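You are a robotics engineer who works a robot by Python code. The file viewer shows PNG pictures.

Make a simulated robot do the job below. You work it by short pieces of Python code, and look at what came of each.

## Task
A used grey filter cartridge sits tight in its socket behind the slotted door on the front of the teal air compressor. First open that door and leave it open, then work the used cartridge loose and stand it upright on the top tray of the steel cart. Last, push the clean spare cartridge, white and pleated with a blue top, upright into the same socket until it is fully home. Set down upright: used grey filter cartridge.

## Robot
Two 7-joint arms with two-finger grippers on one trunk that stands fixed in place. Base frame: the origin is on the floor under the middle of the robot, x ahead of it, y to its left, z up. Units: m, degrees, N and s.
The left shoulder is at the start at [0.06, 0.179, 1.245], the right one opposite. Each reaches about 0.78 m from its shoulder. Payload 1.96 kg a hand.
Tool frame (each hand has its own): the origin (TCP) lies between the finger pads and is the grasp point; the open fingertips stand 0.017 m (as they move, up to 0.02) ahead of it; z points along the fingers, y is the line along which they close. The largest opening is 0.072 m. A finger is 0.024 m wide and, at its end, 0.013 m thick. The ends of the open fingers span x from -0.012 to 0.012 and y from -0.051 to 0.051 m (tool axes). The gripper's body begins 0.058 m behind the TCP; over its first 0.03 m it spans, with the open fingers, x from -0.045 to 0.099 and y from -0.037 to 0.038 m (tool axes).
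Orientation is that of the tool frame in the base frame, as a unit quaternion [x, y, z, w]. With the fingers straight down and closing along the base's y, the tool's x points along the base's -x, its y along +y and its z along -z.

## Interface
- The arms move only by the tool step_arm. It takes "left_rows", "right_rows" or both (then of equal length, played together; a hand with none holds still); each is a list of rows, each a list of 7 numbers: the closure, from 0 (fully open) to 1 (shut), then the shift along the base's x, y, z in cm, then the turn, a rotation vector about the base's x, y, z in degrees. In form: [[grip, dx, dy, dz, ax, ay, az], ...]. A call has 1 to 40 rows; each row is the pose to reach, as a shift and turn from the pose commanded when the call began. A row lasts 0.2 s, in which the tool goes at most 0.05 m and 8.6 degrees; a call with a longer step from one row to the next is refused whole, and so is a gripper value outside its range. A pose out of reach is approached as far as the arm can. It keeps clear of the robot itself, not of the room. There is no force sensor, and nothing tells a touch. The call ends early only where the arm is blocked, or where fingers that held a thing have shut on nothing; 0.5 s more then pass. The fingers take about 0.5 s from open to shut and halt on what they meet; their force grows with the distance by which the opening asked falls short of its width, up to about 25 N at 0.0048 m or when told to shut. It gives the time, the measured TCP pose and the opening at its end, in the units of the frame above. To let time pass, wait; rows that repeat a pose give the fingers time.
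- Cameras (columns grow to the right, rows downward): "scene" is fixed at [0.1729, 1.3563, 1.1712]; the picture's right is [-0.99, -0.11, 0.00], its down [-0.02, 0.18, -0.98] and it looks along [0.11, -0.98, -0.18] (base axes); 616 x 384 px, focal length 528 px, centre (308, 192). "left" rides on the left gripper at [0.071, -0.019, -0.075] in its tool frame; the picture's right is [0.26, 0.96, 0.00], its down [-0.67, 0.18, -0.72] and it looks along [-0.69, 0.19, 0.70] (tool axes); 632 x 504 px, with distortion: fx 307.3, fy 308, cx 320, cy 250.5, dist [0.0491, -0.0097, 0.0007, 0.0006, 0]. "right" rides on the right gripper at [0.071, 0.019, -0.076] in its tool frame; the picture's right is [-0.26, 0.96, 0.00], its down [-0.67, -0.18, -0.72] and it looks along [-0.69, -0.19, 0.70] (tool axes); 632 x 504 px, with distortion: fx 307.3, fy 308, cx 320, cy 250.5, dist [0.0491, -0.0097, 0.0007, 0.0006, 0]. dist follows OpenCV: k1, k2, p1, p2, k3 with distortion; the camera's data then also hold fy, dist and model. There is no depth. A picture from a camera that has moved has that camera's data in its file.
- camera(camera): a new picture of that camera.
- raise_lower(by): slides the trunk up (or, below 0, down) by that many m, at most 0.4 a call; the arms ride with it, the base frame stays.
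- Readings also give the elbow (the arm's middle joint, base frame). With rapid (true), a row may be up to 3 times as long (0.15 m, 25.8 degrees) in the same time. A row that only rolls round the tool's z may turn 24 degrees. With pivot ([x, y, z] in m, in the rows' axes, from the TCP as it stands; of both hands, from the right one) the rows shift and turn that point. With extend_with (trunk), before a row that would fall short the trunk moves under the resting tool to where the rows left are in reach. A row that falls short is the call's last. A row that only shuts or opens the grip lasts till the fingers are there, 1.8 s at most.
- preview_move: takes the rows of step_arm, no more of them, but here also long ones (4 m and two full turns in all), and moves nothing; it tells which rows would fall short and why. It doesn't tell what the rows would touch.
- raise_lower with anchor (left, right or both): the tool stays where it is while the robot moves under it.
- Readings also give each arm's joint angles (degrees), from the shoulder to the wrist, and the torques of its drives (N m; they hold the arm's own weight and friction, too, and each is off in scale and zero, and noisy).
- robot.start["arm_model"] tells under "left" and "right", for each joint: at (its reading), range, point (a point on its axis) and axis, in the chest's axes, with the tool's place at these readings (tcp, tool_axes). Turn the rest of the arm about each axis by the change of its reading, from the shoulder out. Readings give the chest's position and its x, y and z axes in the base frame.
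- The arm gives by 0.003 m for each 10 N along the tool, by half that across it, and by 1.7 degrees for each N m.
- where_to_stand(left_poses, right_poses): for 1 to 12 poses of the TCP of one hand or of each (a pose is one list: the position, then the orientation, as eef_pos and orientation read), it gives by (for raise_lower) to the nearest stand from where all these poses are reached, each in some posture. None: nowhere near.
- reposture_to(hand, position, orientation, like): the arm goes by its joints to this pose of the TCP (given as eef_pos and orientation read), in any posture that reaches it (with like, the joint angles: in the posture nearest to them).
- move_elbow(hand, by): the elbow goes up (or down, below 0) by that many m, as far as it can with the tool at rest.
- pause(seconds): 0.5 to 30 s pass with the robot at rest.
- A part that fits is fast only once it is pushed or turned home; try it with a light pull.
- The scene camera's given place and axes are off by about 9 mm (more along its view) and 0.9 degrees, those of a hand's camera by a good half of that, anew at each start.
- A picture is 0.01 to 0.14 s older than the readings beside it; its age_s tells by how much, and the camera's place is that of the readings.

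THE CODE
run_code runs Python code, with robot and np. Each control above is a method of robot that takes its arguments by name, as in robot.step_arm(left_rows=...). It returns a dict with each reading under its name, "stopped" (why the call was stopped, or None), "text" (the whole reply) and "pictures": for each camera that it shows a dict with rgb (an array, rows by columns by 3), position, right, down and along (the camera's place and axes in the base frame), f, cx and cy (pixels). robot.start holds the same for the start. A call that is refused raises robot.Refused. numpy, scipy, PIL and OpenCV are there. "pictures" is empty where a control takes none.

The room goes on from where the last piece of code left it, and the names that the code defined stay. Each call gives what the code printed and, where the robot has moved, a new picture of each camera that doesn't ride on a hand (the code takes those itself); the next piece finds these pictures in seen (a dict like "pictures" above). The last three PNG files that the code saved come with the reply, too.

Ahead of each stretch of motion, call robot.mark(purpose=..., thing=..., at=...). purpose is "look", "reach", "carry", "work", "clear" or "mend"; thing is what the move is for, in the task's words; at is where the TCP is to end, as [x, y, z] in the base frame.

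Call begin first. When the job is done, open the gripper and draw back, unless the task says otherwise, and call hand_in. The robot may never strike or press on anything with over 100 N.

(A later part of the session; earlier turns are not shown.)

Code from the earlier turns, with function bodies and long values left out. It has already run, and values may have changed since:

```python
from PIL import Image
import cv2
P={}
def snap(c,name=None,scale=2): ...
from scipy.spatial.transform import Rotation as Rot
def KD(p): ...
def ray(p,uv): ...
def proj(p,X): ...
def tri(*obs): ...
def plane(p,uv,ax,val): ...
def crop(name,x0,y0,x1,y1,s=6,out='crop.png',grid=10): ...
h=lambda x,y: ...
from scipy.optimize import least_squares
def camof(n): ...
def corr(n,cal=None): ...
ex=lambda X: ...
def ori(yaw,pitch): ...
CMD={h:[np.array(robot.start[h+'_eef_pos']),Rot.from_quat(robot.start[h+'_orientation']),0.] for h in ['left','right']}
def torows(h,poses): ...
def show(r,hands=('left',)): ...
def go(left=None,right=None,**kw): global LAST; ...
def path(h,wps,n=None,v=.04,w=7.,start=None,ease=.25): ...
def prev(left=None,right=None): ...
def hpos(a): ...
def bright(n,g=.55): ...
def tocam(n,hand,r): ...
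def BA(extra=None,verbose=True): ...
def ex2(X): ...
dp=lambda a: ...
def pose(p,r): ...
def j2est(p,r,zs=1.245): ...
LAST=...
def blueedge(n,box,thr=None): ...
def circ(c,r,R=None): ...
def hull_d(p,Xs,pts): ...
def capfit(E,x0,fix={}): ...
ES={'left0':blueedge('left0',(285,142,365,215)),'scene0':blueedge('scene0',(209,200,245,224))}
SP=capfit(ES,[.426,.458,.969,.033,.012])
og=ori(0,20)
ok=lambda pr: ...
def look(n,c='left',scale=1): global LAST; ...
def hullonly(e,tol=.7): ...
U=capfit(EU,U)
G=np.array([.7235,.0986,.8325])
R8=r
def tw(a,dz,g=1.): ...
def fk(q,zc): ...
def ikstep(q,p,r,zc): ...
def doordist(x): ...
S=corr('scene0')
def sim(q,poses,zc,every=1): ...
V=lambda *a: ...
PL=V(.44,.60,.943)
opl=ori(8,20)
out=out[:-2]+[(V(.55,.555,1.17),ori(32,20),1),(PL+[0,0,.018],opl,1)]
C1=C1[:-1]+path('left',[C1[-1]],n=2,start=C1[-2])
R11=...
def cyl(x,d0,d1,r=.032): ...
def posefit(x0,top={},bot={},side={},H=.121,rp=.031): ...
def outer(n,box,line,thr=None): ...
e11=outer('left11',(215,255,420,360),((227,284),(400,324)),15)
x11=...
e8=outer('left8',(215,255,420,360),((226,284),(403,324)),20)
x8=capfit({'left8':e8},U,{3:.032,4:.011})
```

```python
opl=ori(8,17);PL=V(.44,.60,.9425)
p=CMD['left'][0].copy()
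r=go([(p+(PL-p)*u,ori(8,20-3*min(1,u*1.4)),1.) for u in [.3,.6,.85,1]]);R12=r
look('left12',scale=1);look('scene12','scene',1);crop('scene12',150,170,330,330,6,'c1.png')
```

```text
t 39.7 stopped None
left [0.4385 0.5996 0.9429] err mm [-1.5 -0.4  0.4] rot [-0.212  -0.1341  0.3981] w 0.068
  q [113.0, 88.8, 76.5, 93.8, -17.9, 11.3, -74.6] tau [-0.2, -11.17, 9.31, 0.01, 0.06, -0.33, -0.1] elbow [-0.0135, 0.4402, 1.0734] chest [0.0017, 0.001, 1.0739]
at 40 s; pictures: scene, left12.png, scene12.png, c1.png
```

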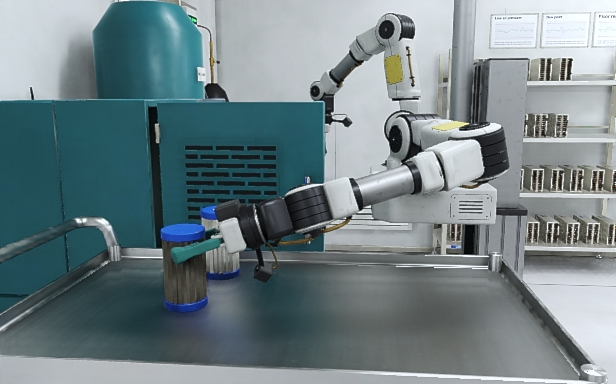

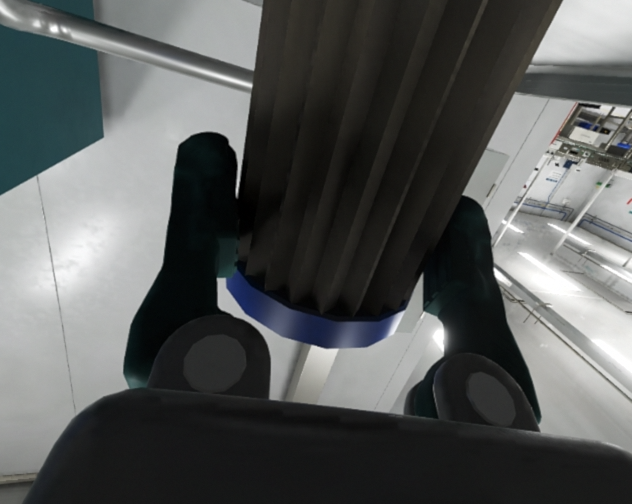

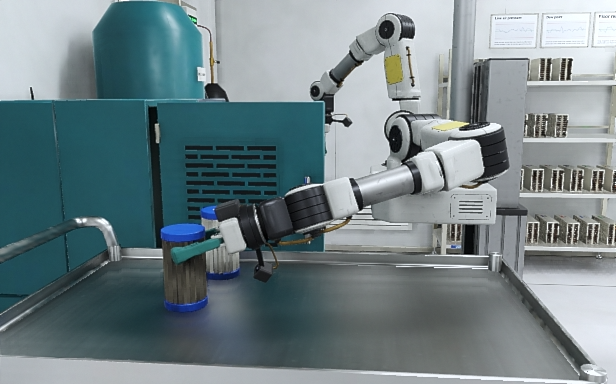

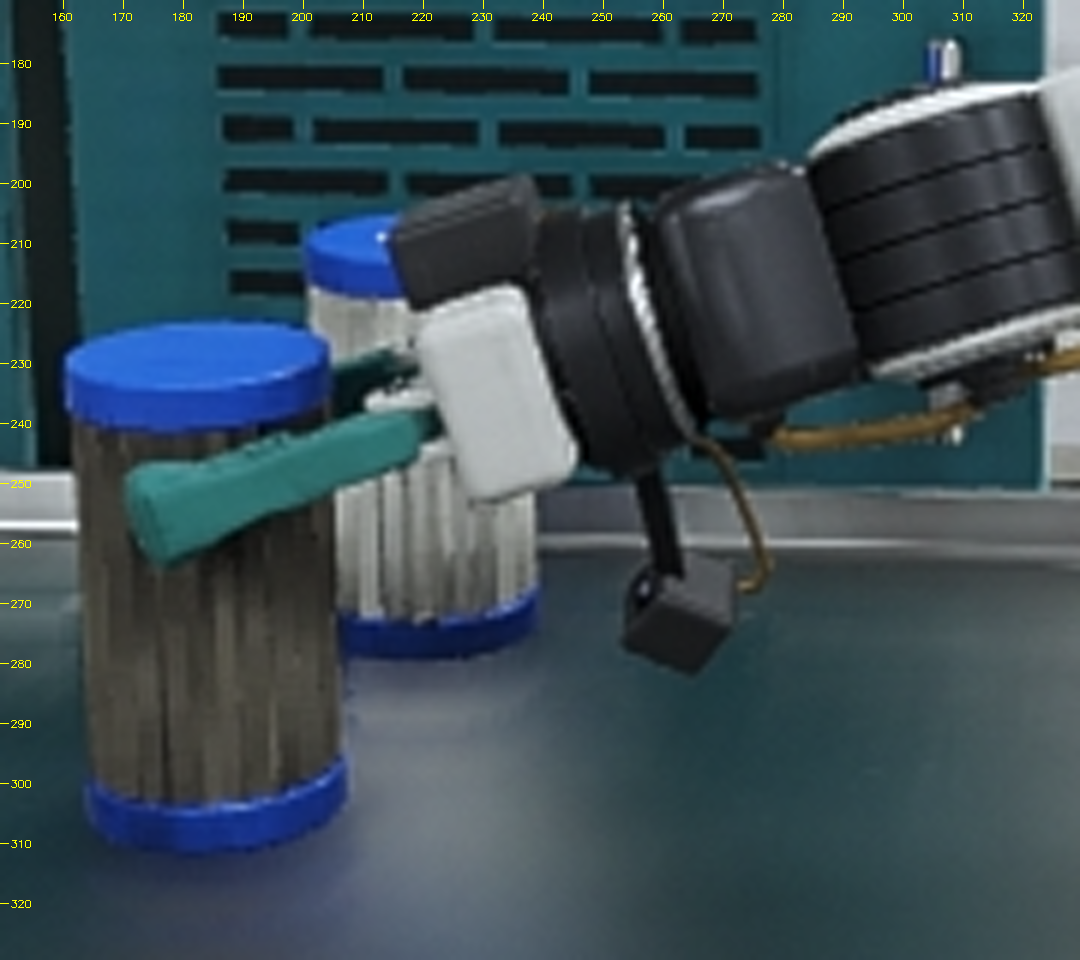

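```python
eb=outer('scene12',(158,294,214,316),((163,305),(208,300)))
s=least_squares(lambda x:hull_d(S,np.r_[circ([x[1],.6005,x[0]],.032),circ([x[1],.6005,x[0]+.011],.032)],eb),[.85,.44],diff_step=1e-4);print('used bottom',s.x)
print(capfit({'scene12':blueedge('scene12',(150,220,200,246))},[.44,.6005,.97,.032,.011],{1:.6005,3:.032,4:.011}))
print(capfit({'scene0':ES['scene0']},SP,{1:.459,3:.032,4:.011}))
print(capfit({'left0':ES['left0']},SP,{3:.032,4:.011}))
for yw in [0,-10,-20]:
    ogs=ori(yw,20);d=V(np.cos(np.radians(yw)),np.sin(np.radians(yw)),0);GS=V(.427,.459,.943)-.004*d
    T=path('left',[(PL-[.068,.0096,0],opl,0),(V(.355,.54,.95),ori(yw/2,20),0),(GS-.07*d,ogs,0),(GS,ogs,0)],start=(PL,opl,0));prev(T)
```

```text
used bottom [0.8487 0.4443]
fit [0.4455 0.6005 0.9705 0.032  0.011 ] rms 0.44446168344837783
[0.4455 0.6005 0.9705 0.032  0.011 ]
fit [0.427  0.459  0.9703 0.032  0.011 ] rms 0.18176808576518644
[0.427  0.459  0.9703 0.032  0.011 ]
fit [0.4283 0.4589 0.9701 0.032  0.011 ] rms 0.36103067707517406
[0.4283 0.4589 0.9701 0.032  0.011 ]
every row is in reach
every row is in reach
every row is in reach
at 40 s; pictures: scene
```

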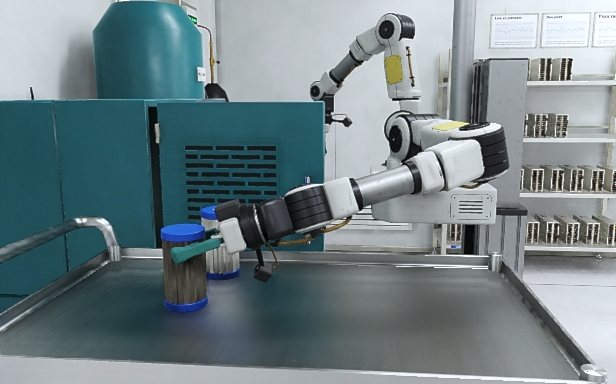

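```python
yw=-10;ogs=ori(yw,20);ds=V(np.cos(np.radians(yw)),np.sin(np.radians(yw)),0);GS=V(.4275,.459,.943)-.002*ds
Bk=(PL-[.06,.0084,-.001],opl,0)
T1=[(PL,opl,0)]+path('left',[Bk],n=4,start=(PL,opl,0),ease=.6)
T2=path('left',[(V(.352,.545,.95),ori(0,19),0),(GS-.075*ds+[0,0,.004],ogs,0)],start=Bk,v=.035)
if ok(prev(T1+T2)):
    robot.mark(purpose='clear',thing='used grey filter cartridge',at=list(map(float,Bk[0])))
    r=go(T1);look('left13')
    if not r['stopped']:
        robot.mark(purpose='reach',thing='clean spare cartridge',at=list(map(float,GS)))
        r=go(T2);R14=r;look('left14',scale=2)
```

```text
every row is in reach
t 42.2 stopped None
left [0.3799 0.5917 0.9436] err mm [-0.1  0.1  0.1] rot [-0.236  -0.1358  0.2382] w 0.0724
  q [125.1, 88.9, 76.7, 102.9, -19.0, 13.9, -76.4] tau [-0.5, -9.95, 8.92, 0.3, 0.17, -0.3, -0.07] elbow [-0.0693, 0.4237, 1.0707] chest [0.0013, 0.0008, 1.0739]
t 43.7 stopped None
left [0.3532 0.4721 0.9474] err mm [ 1.5302 -0.2709  0.4   ] rot [ 0.0897 -0.0673  0.2638] w 0.0724
  q [129.5, 68.0, 67.3, 120.9, 27.1, 25.0, -118.9] tau [0.16, -8.51, 7.0, -0.99, 0.25, 0.51, -0.03] elbow [-0.0775, 0.3962, 1.1658] chest [0.0013, 0.0005, 1.0739]
at 44 s; pictures: scene, left13.png, left14.png
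```

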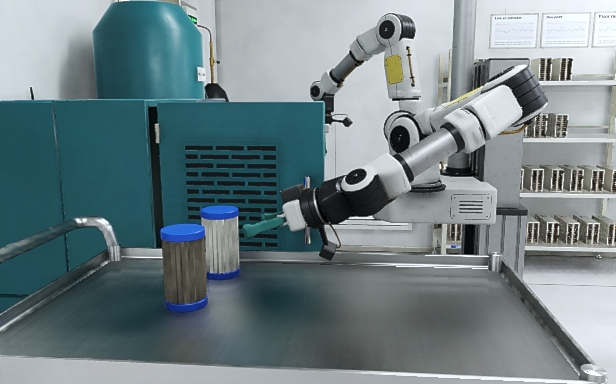

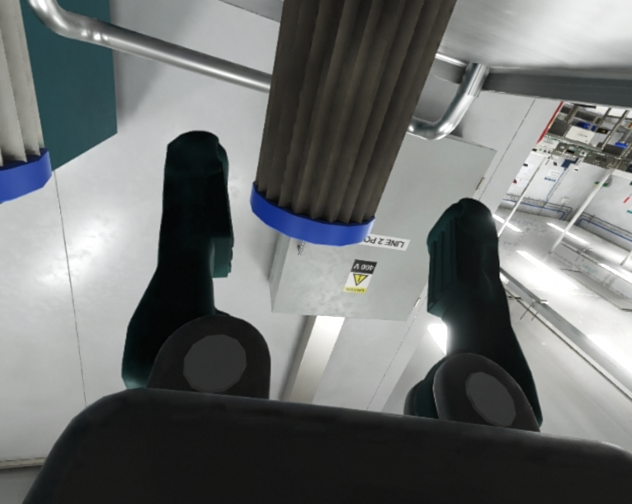

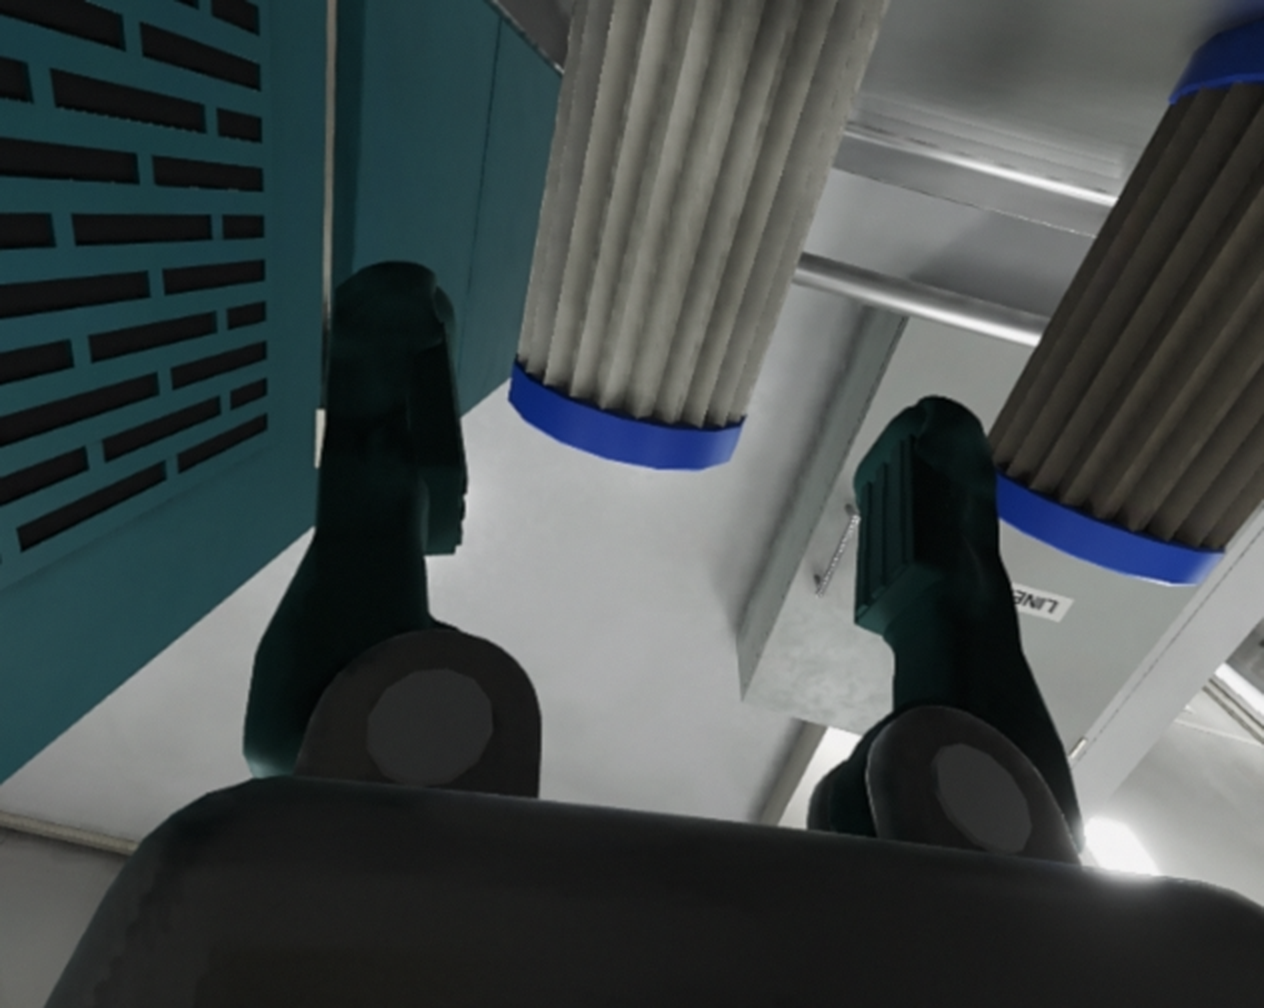

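```python
look('left14')
e14=outer('left14',(245,170,385,245),((254,190),(372,215)),25)
x14=capfit({'left14':e14},SP,{3:.032,4:.011})
print('in yaw frame',Rot.from_euler('z',10,degrees=True).apply(x14[:3]-R14['left_eef_pos']))
print(P['left14']['position']-Rot.from_quat(R14['left_orientation']).apply(P['leftT']['position']),R14['left_eef_pos'])
```

```text
fit [0.4247 0.4589 0.9674 0.032  0.011 ] rms 0.36906741743770605
in yaw frame [ 0.0727 -0.0005  0.02  ]
[0.351  0.4724 0.947 ] [0.3532, 0.4721, 0.9474]
at 44 s; pictures: left14.png
```

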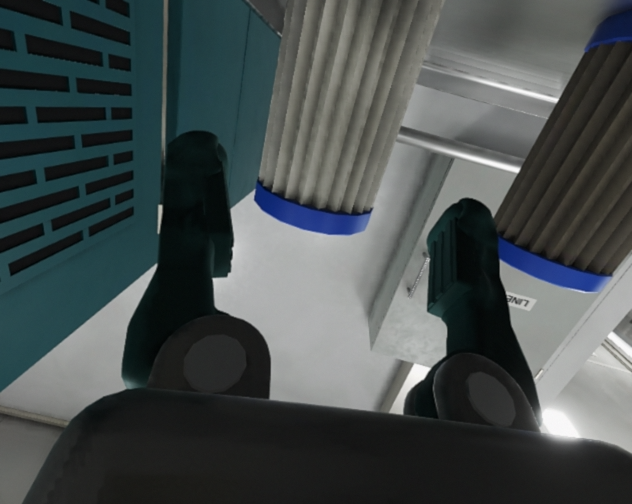

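```python
GS=V(.4225,.4594,.9418)
r=go(path('left',[(GS,ogs,0)],n=5,ease=.5)+[(GS,ogs,1.)]);R15=r
look('left15',scale=2);look('scene15','scene',1);crop('scene15',150,170,330,330,6,'c1.png')
```

```text
t 46.2 stopped None
left [0.4225 0.4599 0.9422] err mm [0.  0.5 0.4] rot [-0.1112 -0.2099  0.1304] w 0.0686
  q [116.8, 73.0, 68.5, 115.9, 28.0, 15.8, -117.1] tau [-0.09, -8.86, 8.02, -0.19, 0.13, 0.52, -0.08] elbow [-0.0287, 0.4274, 1.1424] chest [0.0016, 0.0006, 1.0739]
at 46 s; pictures: scene, left15.png, scene15.png, c1.png
```

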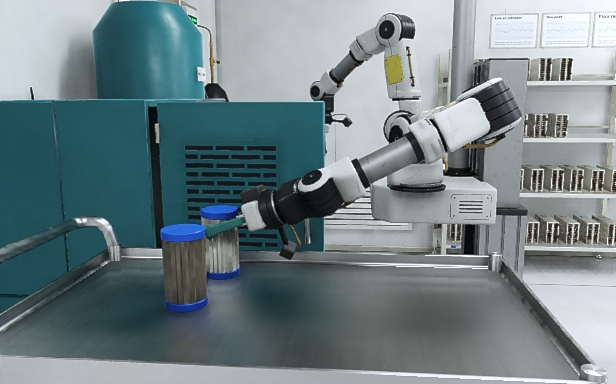

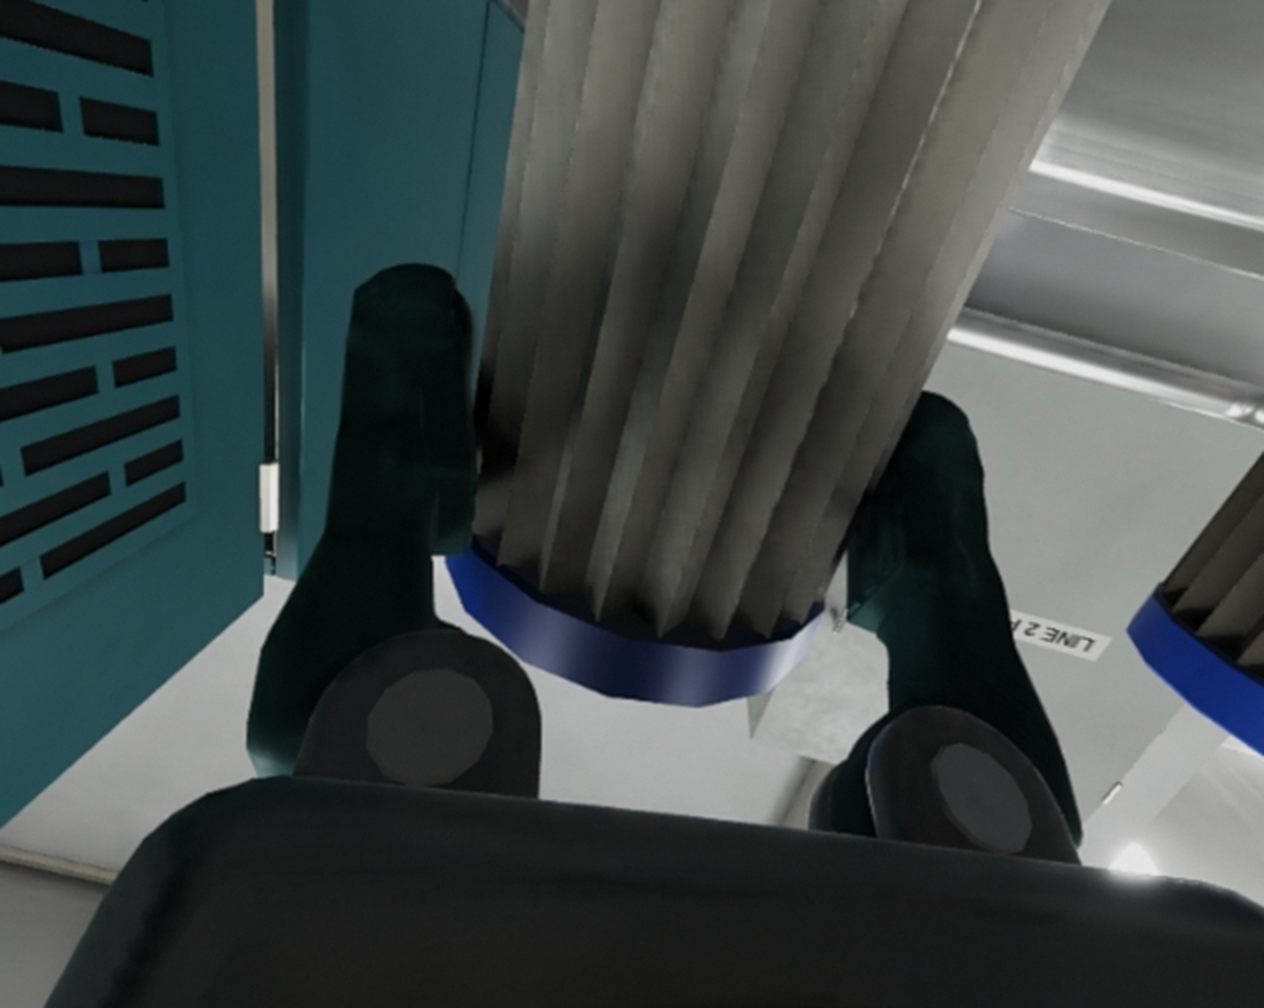

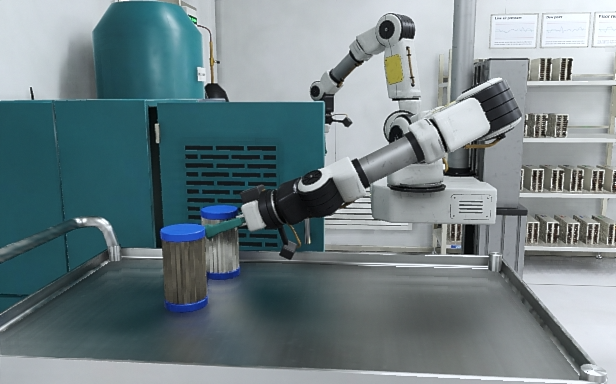

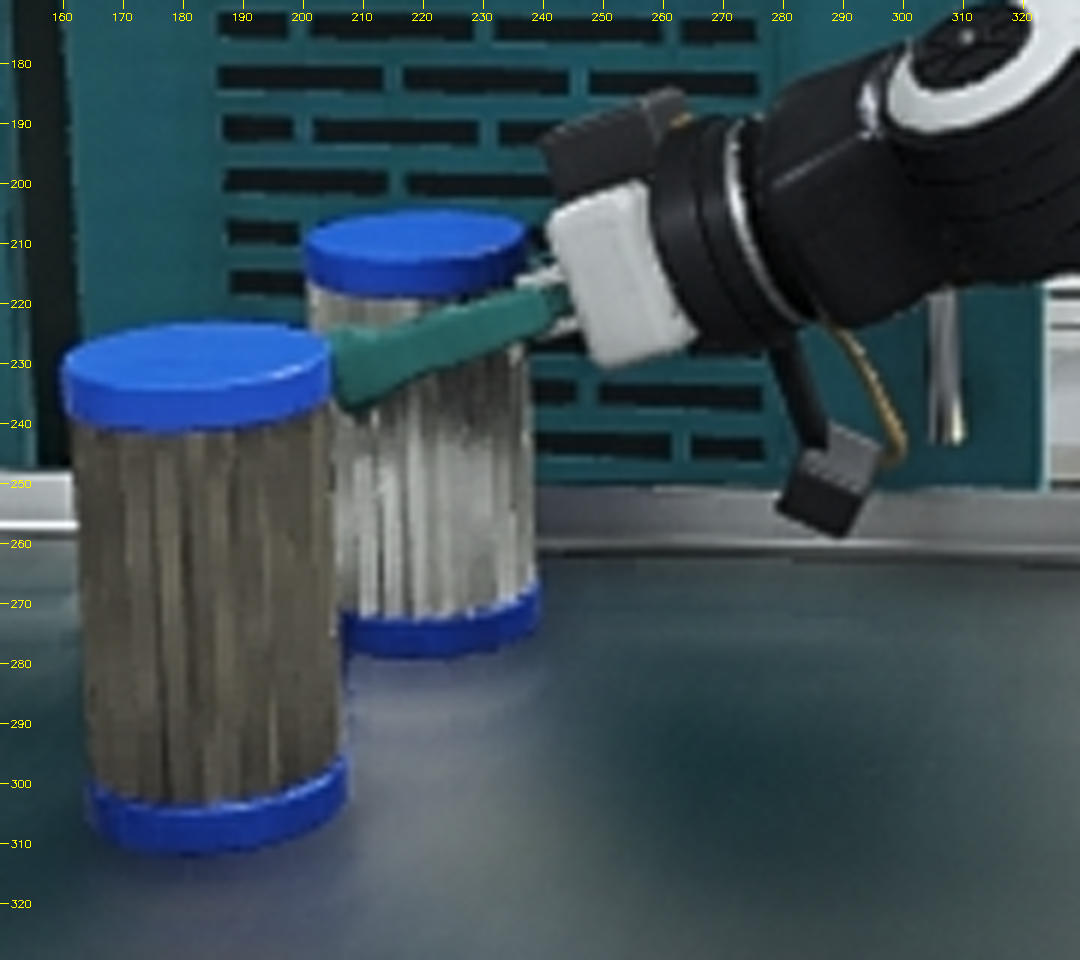

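```python
back=[(GS+[.012,.003,.06],ogs,1),(V(.55,.48,1.17),ori(20,20),1),(V(.61,.375,1.288),ori(42,20),1),(V(.585,.205,1.288),ori(46,20),1),(V(.555,.15,1.20),ori(42,20),1),(V(.57,.115,1.0),ori(18,20),1),(V(.66,.10,.905),ori(3,20),1),(G+[0,0,.03],og,1)]
C2=path('left',back,v=.045,ease=.3)
C2=path('left',[C2[0]],n=2)+C2[1:-1]+path('left',[C2[-1]],n=2,start=C2[-2]);print(len(C2))
q=sim(LAST['left_joint angles'],C2,1.075,2);pr=prev(C2)
```

```text
37
1 [0.424 0.46  0.953] [ 116   71   69  116   29   17 -116] elb [-0.03  0.42  1.15] door [0.209 0.199 0.173 0.173] 0.0
3 [0.431 0.462 0.987] [ 116   65   72  115   31   18 -112] elb [-0.02  0.42  1.18] door [0.209 0.197 0.175 0.175] 0.0
5 [0.446 0.465 1.03 ] [ 115   59   75  113   34   19 -106] elb [-0.01  0.4   1.21] door [0.209 0.19  0.178 0.178] 0.0
7 [0.476 0.471 1.075] [111  52  79 111  39  12 -99] elb [0.01 0.39 1.24] door [0.207 0.17  0.184 0.184] 0.0
9 [0.515 0.477 1.122] [104  42  78 106  45   2 -91] elb [0.05 0.37 1.27] door [0.199 0.146 0.164 0.19 ] 0.0
11 [0.551 0.48  1.173] [ 83  24  58  98  58   0 -80] elb [0.1  0.3  1.31] door [0.178 0.138 0.153 0.193] 0.0
13 [0.585 0.45  1.237] [ -8  19 -42  86  29  10 -17] elb [0.17 0.18 1.32] door [0.16  0.151 0.158 0.163] 0.0
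15 [0.609 0.388 1.286] [-35  35 -76  74  20  26  15] elb [0.21 0.11 1.29] door [0.162 0.174 0.161 0.106] 0.0
17 [0.605 0.311 1.288] [-51  42 -89  76  17  33  28] elb [0.2  0.06 1.28] door [0.184 0.2   0.132 0.043] 0.0
19 [0.59  0.222 1.288] [-64  49 -98  77  15  42  37] elb [0.18 0.01 1.25] door [0.202 0.246 0.133 0.047] 0.0
21 [0.565 0.169 1.25 ] [ -77   55 -102   89   15   40   42] elb [ 0.14 -0.03  1.24] door [0.209 0.259 0.124 0.083] 0.0
23 [0.555 0.142 1.17 ] [-85  60 -98 103  18  28  45] elb [ 0.12 -0.05  1.21] door [0.209 0.235 0.111 0.11 ] 0.0
25 [0.559 0.128 1.093] [-86  61 -88 112  21  11  44] elb [ 0.11 -0.06  1.21] door [0.209 0.214 0.124 0.124] 0.0
27 [0.566 0.119 1.024] [-81  58 -76 117  21  -7  43] elb [ 0.13 -0.05  1.21] door [0.209 0.198 0.133 0.133] 0.0
29 [0.583 0.11  0.973] [-72  59 -65 116  17 -20  44] elb [ 0.16 -0.04  1.2 ] door [0.208 0.184 0.142 0.142] 0.0
31 [0.625 0.103 0.933] [-59  64 -56 106  11 -28  46] elb [ 0.21 -0.02  1.18] door [0.201 0.17  0.149 0.149] 0.0
33 [0.666 0.1   0.9  ] [-50  71 -51  93   8 -29  48] elb [ 0.25 -0.01  1.14] door [0.189 0.16  0.154 0.159] 0.0
35 [0.704 0.099 0.874] [-42  78 -49  79   7 -27  48] elb [0.28 0.02 1.11] door [0.177 0.155 0.154 0.175] 0.0
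37 [0.724 0.099 0.862] [-38  82 -49  71   7 -24  48] elb [0.29 0.03 1.09] door [0.169 0.153 0.153 0.185] 0.0
every row is in reach
at 46 s; pictures: scene
```

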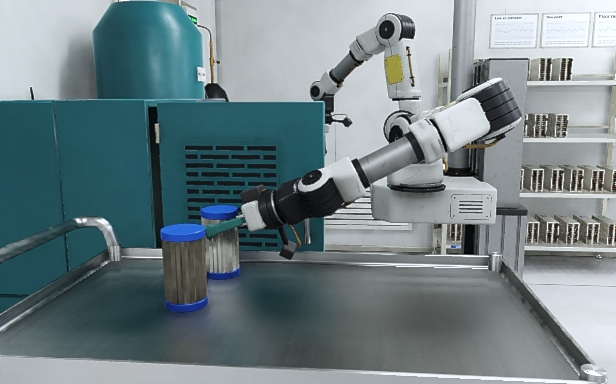

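```python
robot.mark(purpose='carry',thing='clean spare cartridge',at=list(map(float,G)))
r=go(C2);R16=r
look('left16',scale=2)
a=cv2.cvtColor(P['left15']['rgb'],cv2.COLOR_RGB2GRAY);b=cv2.cvtColor(P['left16']['rgb'],cv2.COLOR_RGB2GRAY)
cl=cv2.createCLAHE(4,(6,6));Image.fromarray(cv2.resize(np.dstack([cl.apply(a),cl.apply(b),cl.apply(b)])[:380,200:600],None,fx=3,fy=3,interpolation=cv2.INTER_CUBIC)).save('c1.png')
```

```text
t 54.6 stopped None
left [0.7229 0.0979 0.8624] err mm [-0.6 -0.7 -0.1] rot [ 0.0281 -0.2094  0.1596] w 0.0682
  q [-41.4, 84.2, -54.1, 72.0, 5.2, -23.9, 55.6] tau [-0.96, -16.68, -6.86, -2.42, 0.32, -0.84, -0.03] elbow [0.2829, 0.0214, 1.0813] chest [0.0028, -0.0007, 1.0738]
at 55 s; pictures: scene, left16.png, c1.png
```

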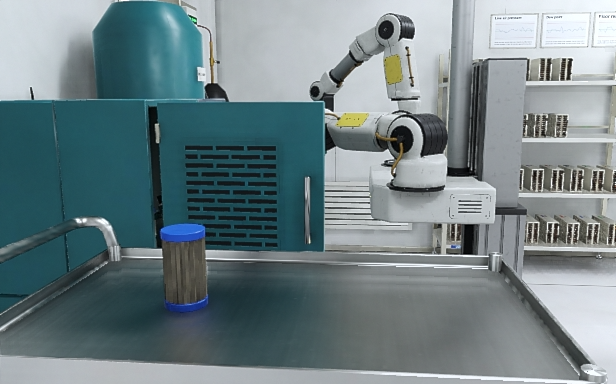

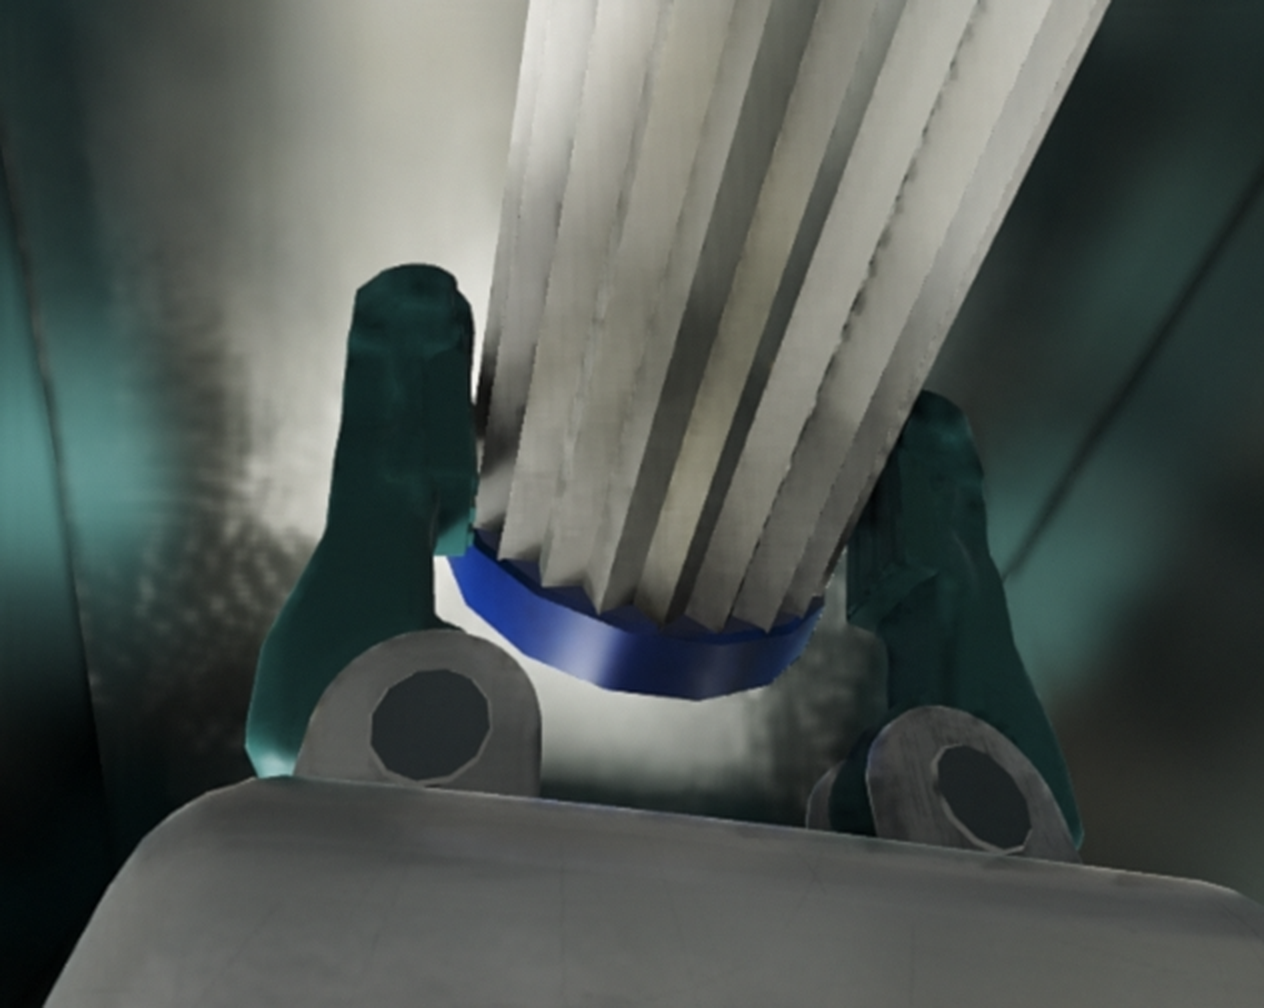

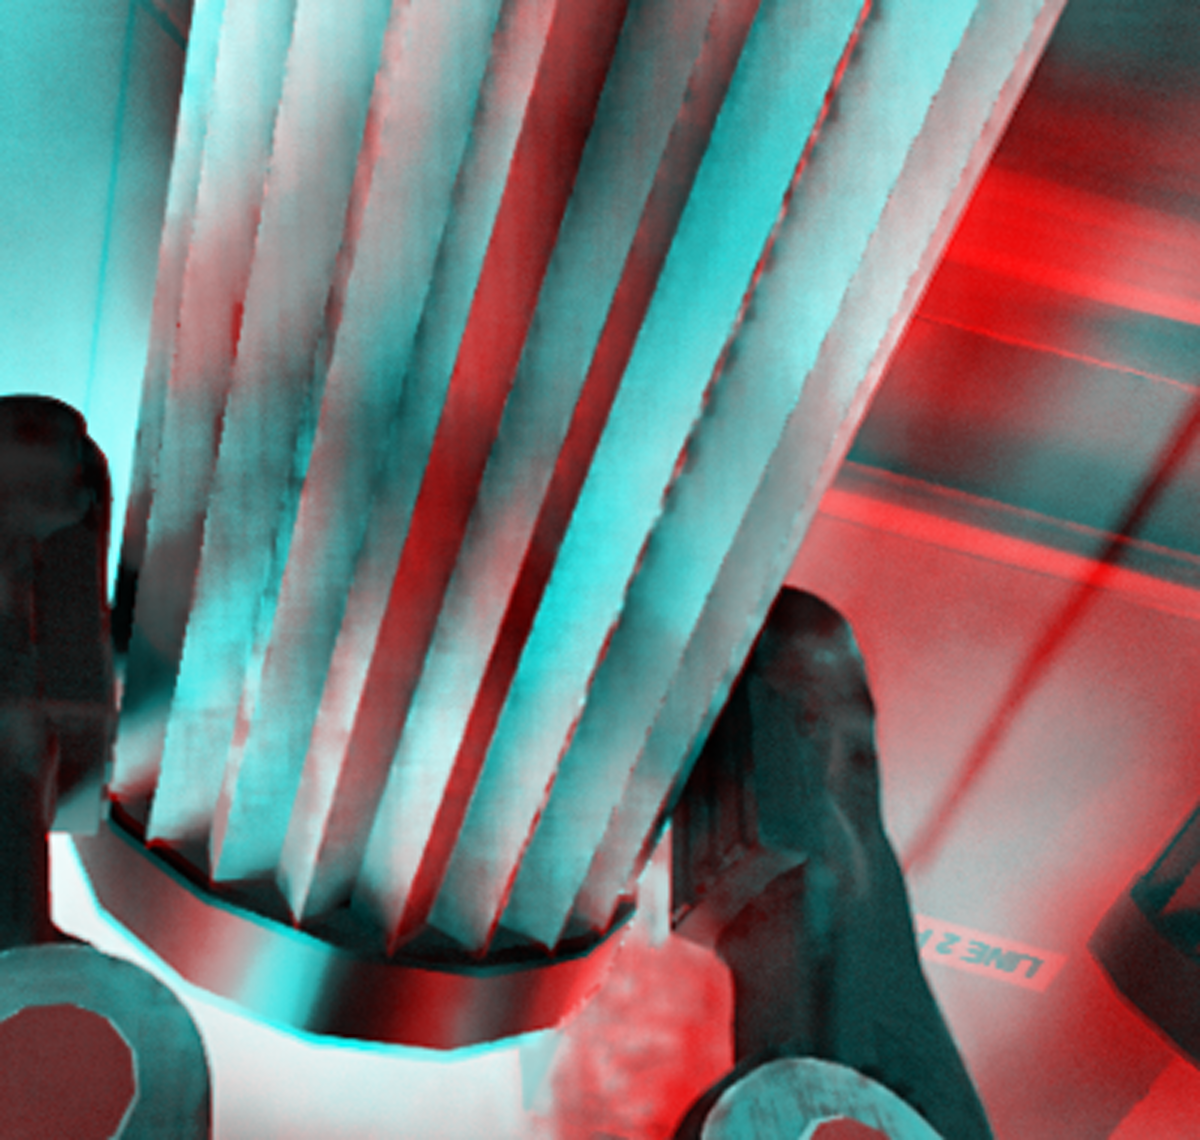

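```python
from scipy.ndimage import map_coordinates,gaussian_filter
def edgepts(n,poly,N=12,w=5):
    im=gaussian_filter(P[n]['rgb'].astype(float),(.7,.7,0));o=[]
    poly=np.array(poly,float)
    for a,b in zip(poly,poly[1:]):
        t=(b-a)/np.linalg.norm(b-a);nn=np.array([-t[1],t[0]]);s=np.arange(-w,w+.01,.1)
        for u in (np.arange(N)+.5)/N:
            c=a+(b-a)*u
            pr=np.mean([[map_coordinates(im[...,k],[c[1]+t[1]*j+nn[1]*s,c[0]+t[0]*j+nn[0]*s],order=1) for k in range(3)] for j in (-2,-1,0,1,2)],0)
            g=np.linalg.norm(gaussian_filter(np.gradient(pr,axis=1),(0,4)),axis=0);i=g.argmax()
            if g[i]>.6 and 3<i<len(s)-4: o.append(c+nn*s[i])
    return np.array(o)
def inhand(n,pos=None,rot=None,w=5):
    pos=G if pos is None else pos;rot=rot or og
    p=dict(P['leftT']);p['rgb']=P[n]['rgb'];p['position']=rot.apply(p['position'])+pos
    for k in ['right','down','along']: p[k]=rot.apply(p[k])
    P['leftH']=p
    dx=5 if n in('left11','left12') else 0
    sd=np.r_[edgepts(n,[(263.5,4),(244,160)],w=4),edgepts(n,[(553+dx,4),(467,184)],w=4)]
    tp=edgepts(n,[(227,288),(236,304),(252,318)],3,w);tp=np.r_[tp,edgepts(n,[(275,333),(303,345),(335,350),(365,348),(388,340)],4,w)]
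    return posefit([*(pos+[.003,0,.026]),0,0],top={'leftH':tp},side={'leftH':sd},rp=.0308)
for n in ['left8','left9','left10','left11','left12','left15','left16']:
    print(n,end=' ');inhand(n)
```

```text
left8 top [0.7272 0.0972 0.8556] tilt [-0.075   1.0774] bottom [0.725  0.097  0.7346] rms 0.37
left9 top [0.7275 0.0971 0.8553] tilt [0.0868 2.0046] bottom [0.7233 0.0972 0.7344] rms 0.41
left10 top [0.7276 0.0971 0.8553] tilt [0.0154 2.1262] bottom [0.7231 0.0972 0.7344] rms 0.39
left11 top [0.7288 0.0971 0.8547] tilt [0.1234 3.8874] bottom [0.7206 0.0974 0.734 ] rms 0.39
left12 top [0.7287 0.097  0.8547] tilt [0.1243 3.8161] bottom [0.7207 0.0973 0.7339] rms 0.34
left15 top [0.727  0.0971 0.8559] tilt [0.0774 1.0538] bottom [0.7248 0.0973 0.7349] rms 0.37
left16 top [0.7276 0.0971 0.8552] tilt [0.1713 1.3271] bottom [0.7248 0.0974 0.7342] rms 0.35
at 55 s; pictures: none, as the robot has not moved
```

```python
GI=G+[.0004,.0003,0];oi=ori(0,19.9)
robot.mark(purpose='work',thing='clean spare cartridge',at=list(map(float,GI)))
r=go([(GI+[0,0,z],oi,1.) for z in [.025,.019,.014,.010,.006,.003]]);R17=r
look('left17');inhand('left17',np.array(r['left_eef_pos']),Rot.from_quat(r['left_orientation']))
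inhand('left8',np.array(R8['left_eef_pos']),Rot.from_quat(R8['left_orientation']))
```

```text
t 56.2 stopped None
left [0.7223 0.0989 0.8467] err mm [-1.6  0.  11.2] rot [-0.3193 -1.0953  0.056 ] w 0.0682
  q [-40.6, 88.3, -54.8, 68.8, 9.8, -24.3, 54.3] tau [-2.58, -2.74, 2.94, -0.66, -1.24, 1.1, -0.2] elbow [0.285, 0.0247, 1.0637] chest [-0.0015, -0.0006, 1.0732]
Traceback (most recent call last):
  File "code38", line 4, in <module>
    look('left17');inhand('left17',np.array(r['left_eef_pos']),Rot.from_quat(r['left_orientation']))
                   ~~~~~~^^^^^^^^^^^^^^^^^^^^^^^^^^^^^^^^^^^^^^^^^^^^^^^^^^^^^^^^^^^^^^^^^^^^^^^^^^^
  File "code37", line 19, in inhand
    sd=np.r_[edgepts(n,[(263.5,4),(244,160)],w=4),edgepts(n,[(553+dx,4),(467,184)],w=4)]
       ~~~~~^^^^^^^^^^^^^^^^^^^^^^^^^^^^^^^^^^^^^^^^^^^^^^^^^^^^^^^^^^^^^^^^^^^^^^^^^^^^
ValueError: all the input arrays must have same number of dimensions, but the array at index 0 has 2 dimension(s) and the array at index 1 has 1 dimension(s)
at 56 s; pictures: scene, left17.png
```

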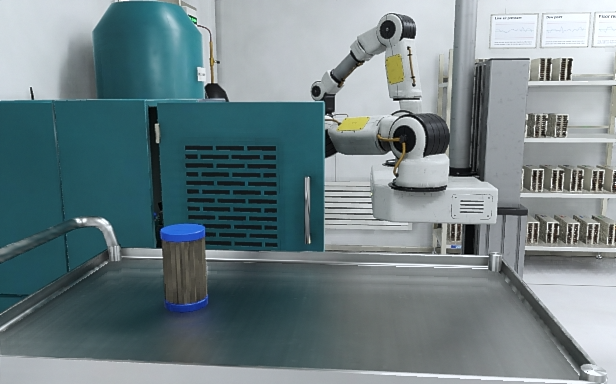

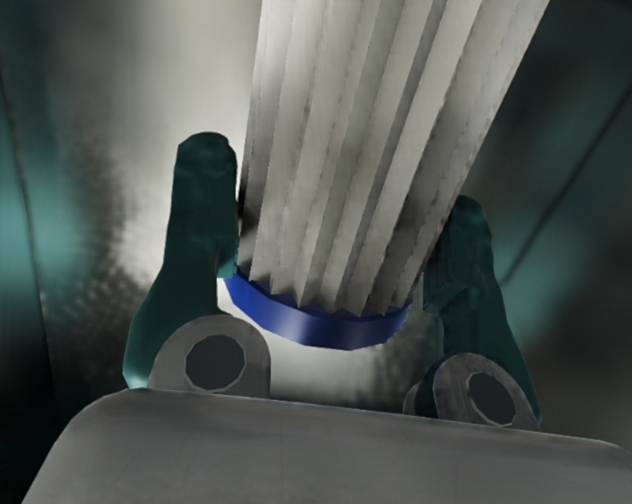

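```python
def inhand(n,pos=None,rot=None,w=6,dx=0,dy=0):
    pos=G if pos is None else np.array(pos);rot=rot or og
    p=dict(P['leftT']);p['rgb']=P[n]['rgb'];p['position']=rot.apply(p['position'])+pos
    for k in ['right','down','along']: p[k]=rot.apply(p[k])
    P['leftH']=p
    sd=np.r_[edgepts(n,[(263.5,4),(244,160)],w=4),edgepts(n,[(553+dx,4),(467+dx/3,184)],w=7)]
    tp=edgepts(n,np.array([(227,288),(236,304),(252,318)])+[0,dy],3,w);tp=np.r_[tp.reshape(-1,2),edgepts(n,np.array([(275,333),(303,345),(335,350),(365,348),(388,340)])+[0,dy],4,w)]
    return posefit([*(pos+[.003,0,.026]),0,0],top={'leftH':tp},side={'leftH':sd},rp=.0308)
def inw(n,r,**k): print(n,end=' ');return inhand(n,r['left_eef_pos'],Rot.from_quat(r['left_orientation']),**k)
inw('left8',R8);inw('left16',R16);inw('left17',R17,dx=-5);inhand('left17',dx=-5)
def wrench(r,r0):
    P_,R_,pts,axs=fk(r['left_joint angles'],1.075);J=np.r_[np.cross(axs,P_-pts).T,axs.T]
    dt=np.array(r['left_joint torques'])-np.array(r0);W=1/np.array([.6,.8,.6,.5,.15,.15,.08])
    F=np.linalg.lstsq(J.T*W[:,None],-dt*W,rcond=None)[0];print('wrench',F,'res',J.T@F+dt)
    F=np.linalg.lstsq(J.T[:,:3]*W[:,None],-dt*W,rcond=None)[0];print('force only',F,'res',J.T[:,:3]@F+dt)
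wrench(R17,R16['left_joint torques'])
```

```text
left8 top [0.727  0.0981 0.8556] tilt [-0.1421  1.2836] bottom [0.7243 0.0978 0.7347] rms 0.36
left16 top [0.7269 0.0964 0.8851] tilt [0.1934 1.1206] bottom [0.7245 0.0968 0.7641] rms 0.35
left17 top [0.726  0.0978 0.8699] tilt [-0.834  -0.2953] bottom [0.7266 0.096  0.7489] rms 0.36
top [0.7277 0.0973 0.8556] tilt [-0.5145  0.9002] bottom [0.7258 0.0963 0.7346] rms 0.36
wrench [-10.0764   3.9917  30.2744  -0.2635   0.8538  -0.242 ] res [ 0.018  -0.0453  0.0417  0.      0.001  -0.0003 -0.0012]
force only [-9.6759  3.7031 28.1561] res [ 0.0987  0.5418  0.0632  0.0797  0.0761 -0.0839 -0.1713]
at 56 s; pictures: none, as the robot has not moved
```

```python
robot.mark(purpose='mend',thing='clean spare cartridge',at=list(map(float,GI+[0,.001,.017])))
GI2=GI+[-.0003,.0012,0]
r=go([(GI+[0,0,.010],oi,1.),(GI+[0,.0004,.016],oi,1.),(GI2+[0,0,.0175],oi,1.)]);R18=r
look('left18');inw('left18',R18,dx=-2);inhand('left18',dx=-2);inw('left8',R8);inw('left9',R8,dx=3)
for n in ['left8','left9','left10','left16','left17','left18']:
    p=P[n];Rc=np.stack([p['right'],p['down'],p['along']],1);t=P['leftT'];Rt=np.stack([t['right'],t['down'],t['along']],1);Rw=Rot.from_matrix(Rc@Rt.T)
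    print(n,p['position']-Rw.apply(t['position']),(Rw*og.inv()).as_rotvec(degrees=True))
```

```text
t 57.4 stopped None
left [0.7244 0.0989 0.8494] err mm [ 0.8 -1.2 -0.6] rot [ 0.1218 -0.1094  0.2255] w 0.0682
  q [-41.1, 86.6, -55.0, 70.3, 6.7, -23.8, 56.2] tau [-0.42, -16.59, -6.96, -2.15, 0.45, -0.68, -0.18] elbow [0.2843, 0.0217, 1.0703] chest [0.0026, -0.0009, 1.072]
left18 top [0.7285 0.0976 0.8726] tilt [-0.4886  0.5548] bottom [0.7273 0.0965 0.7516] rms 0.36
top [0.7276 0.0973 0.8557] tilt [-0.608   0.7639] bottom [0.726  0.096  0.7347] rms 0.36
left8 top [0.727  0.0981 0.8556] tilt [-0.1421  1.2836] bottom [0.7243 0.0978 0.7347] rms 0.36
left9 top [0.7273 0.098  0.8554] tilt [0.0207 2.2265] bottom [0.7226 0.098  0.7345] rms 0.41
left8 [0.7228 0.0998 0.8343] [-0.1508  0.1047  0.205 ]
left9 [0.7232 0.0992 0.8369] [0.042  0.0138 0.0957]
left10 [0.7228 0.0987 0.8762] [0.1422 0.0875 0.1601]
left16 [0.7242 0.0981 0.862 ] [-0.0055 -0.0146  0.0835]
left17 [0.7224 0.0996 0.8473] [-0.3257 -1.0887  0.0862]
left18 [0.725  0.0992 0.85  ] [-0.0429 -0.2004  0.1973]
at 57 s; pictures: scene, left18.png
```

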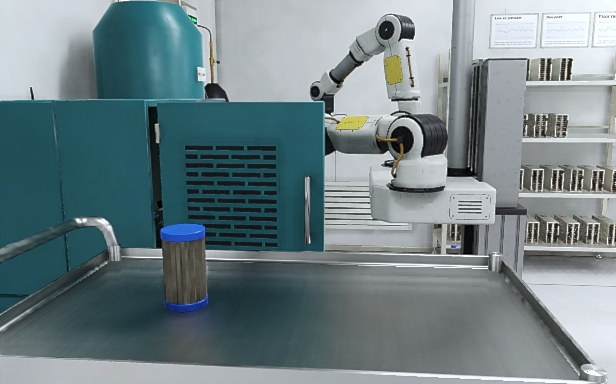

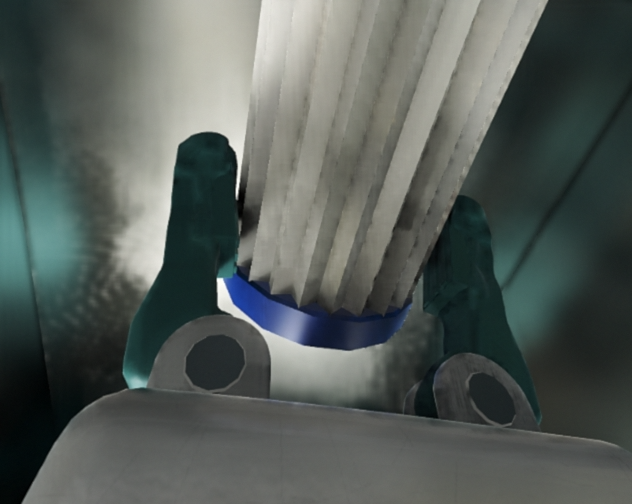

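```python
GI=G+[-.0014,.0018,0];oi=Rot.from_rotvec([.45,.4,0],degrees=True)*og
robot.mark(purpose='work',thing='clean spare cartridge',at=list(map(float,GI)))
r=go([(GI+[0,0,z],oi,1.) for z in [.0175,.016,.014,.0115,.009]]);R19=r
look('left19');inw('left19',R19,dx=-4);wrench(R19,R18['left_joint torques'])
```

```text
t 58.5 stopped None
left [0.7223 0.1005 0.8462] err mm [0.2 0.1 4.7] rot [-0.3271 -0.3567  0.2252] w 0.0674
  q [-41.1, 87.2, -54.9, 70.0, 7.1, -23.8, 56.0] tau [-1.38, -9.86, -2.62, -0.95, -0.51, 0.1, -0.25] elbow [0.2808, 0.0207, 1.068] chest [0.0, -0.0007, 1.0732]
left19 top [0.7264 0.0992 0.8694] tilt [-0.5058  0.5864] bottom [0.7252 0.0981 0.7484] rms 0.36
wrench [-1.856   0.8224 12.1592  0.0641 -0.212   0.411 ] res [-0.1404  0.3547 -0.3219 -0.     -0.0088  0.0016  0.0093]
force only [-2.2732  1.9222 12.7459] res [ 0.1442  0.3835 -0.4937  0.1839 -0.1723 -0.0906 -0.0706]
at 59 s; pictures: scene, left19.png
```

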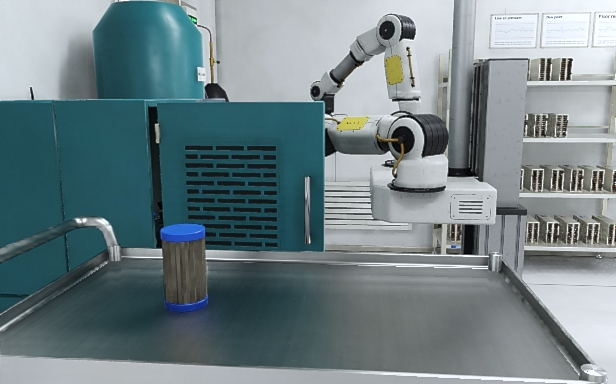

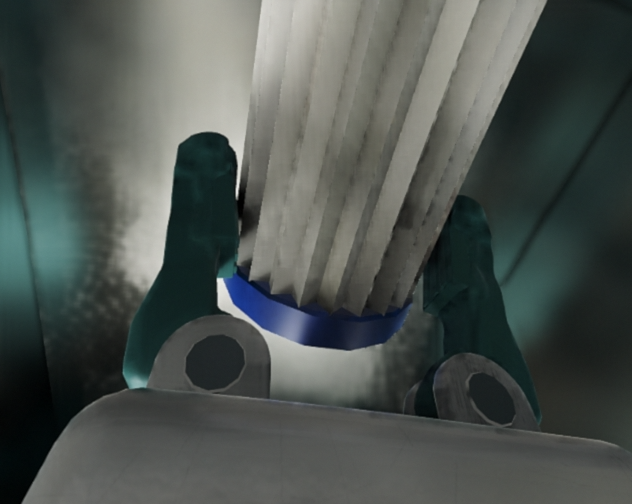

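```python
CMD['right']=[np.array(LAST['right_eef_pos']),Rot.from_quat(LAST['right_orientation']),0.]
RT=V(.53,-.08,.86)
Rp=path('right',[(RT,ori(52,62),0)],v=.04)
if ok(prev(None,Rp)):
    robot.mark(purpose='look',thing='socket',at=list(map(float,RT)))
    r=go(None,Rp);show(r);R20=r
    look('right20','right',2);look('left20')
```

```text
every row is in reach
t 62.1 stopped None
right [ 0.529  -0.0817  0.8586] err mm [-1.  -1.7 -1.4] rot [ 0.0449 -0.0197 -0.187 ] w 0.0719
  q [9.3, 41.4, 15.9, 103.2, 31.7, 21.0, -79.0] tau [-0.17, -12.39, 1.74, -4.15, 0.24, -0.23, -0.08] elbow [0.2605, -0.2044, 1.2529] chest [0.0008, -0.0012, 1.0729]
t 62.1 stopped None
left [0.722  0.1007 0.846 ] err mm [-0.1  0.3  4.5] rot [-0.4867 -0.2912  0.2539] w 0.0674
  q [-41.2, 86.9, -54.7, 70.4, 6.9, -23.9, 56.1] tau [-1.03, -9.46, -2.24, -1.16, -0.59, 0.23, -0.31] elbow [0.2805, 0.021, 1.0674] chest [0.0008, -0.0012, 1.0729]
at 62 s; pictures: scene, right20.png, left20.png
```

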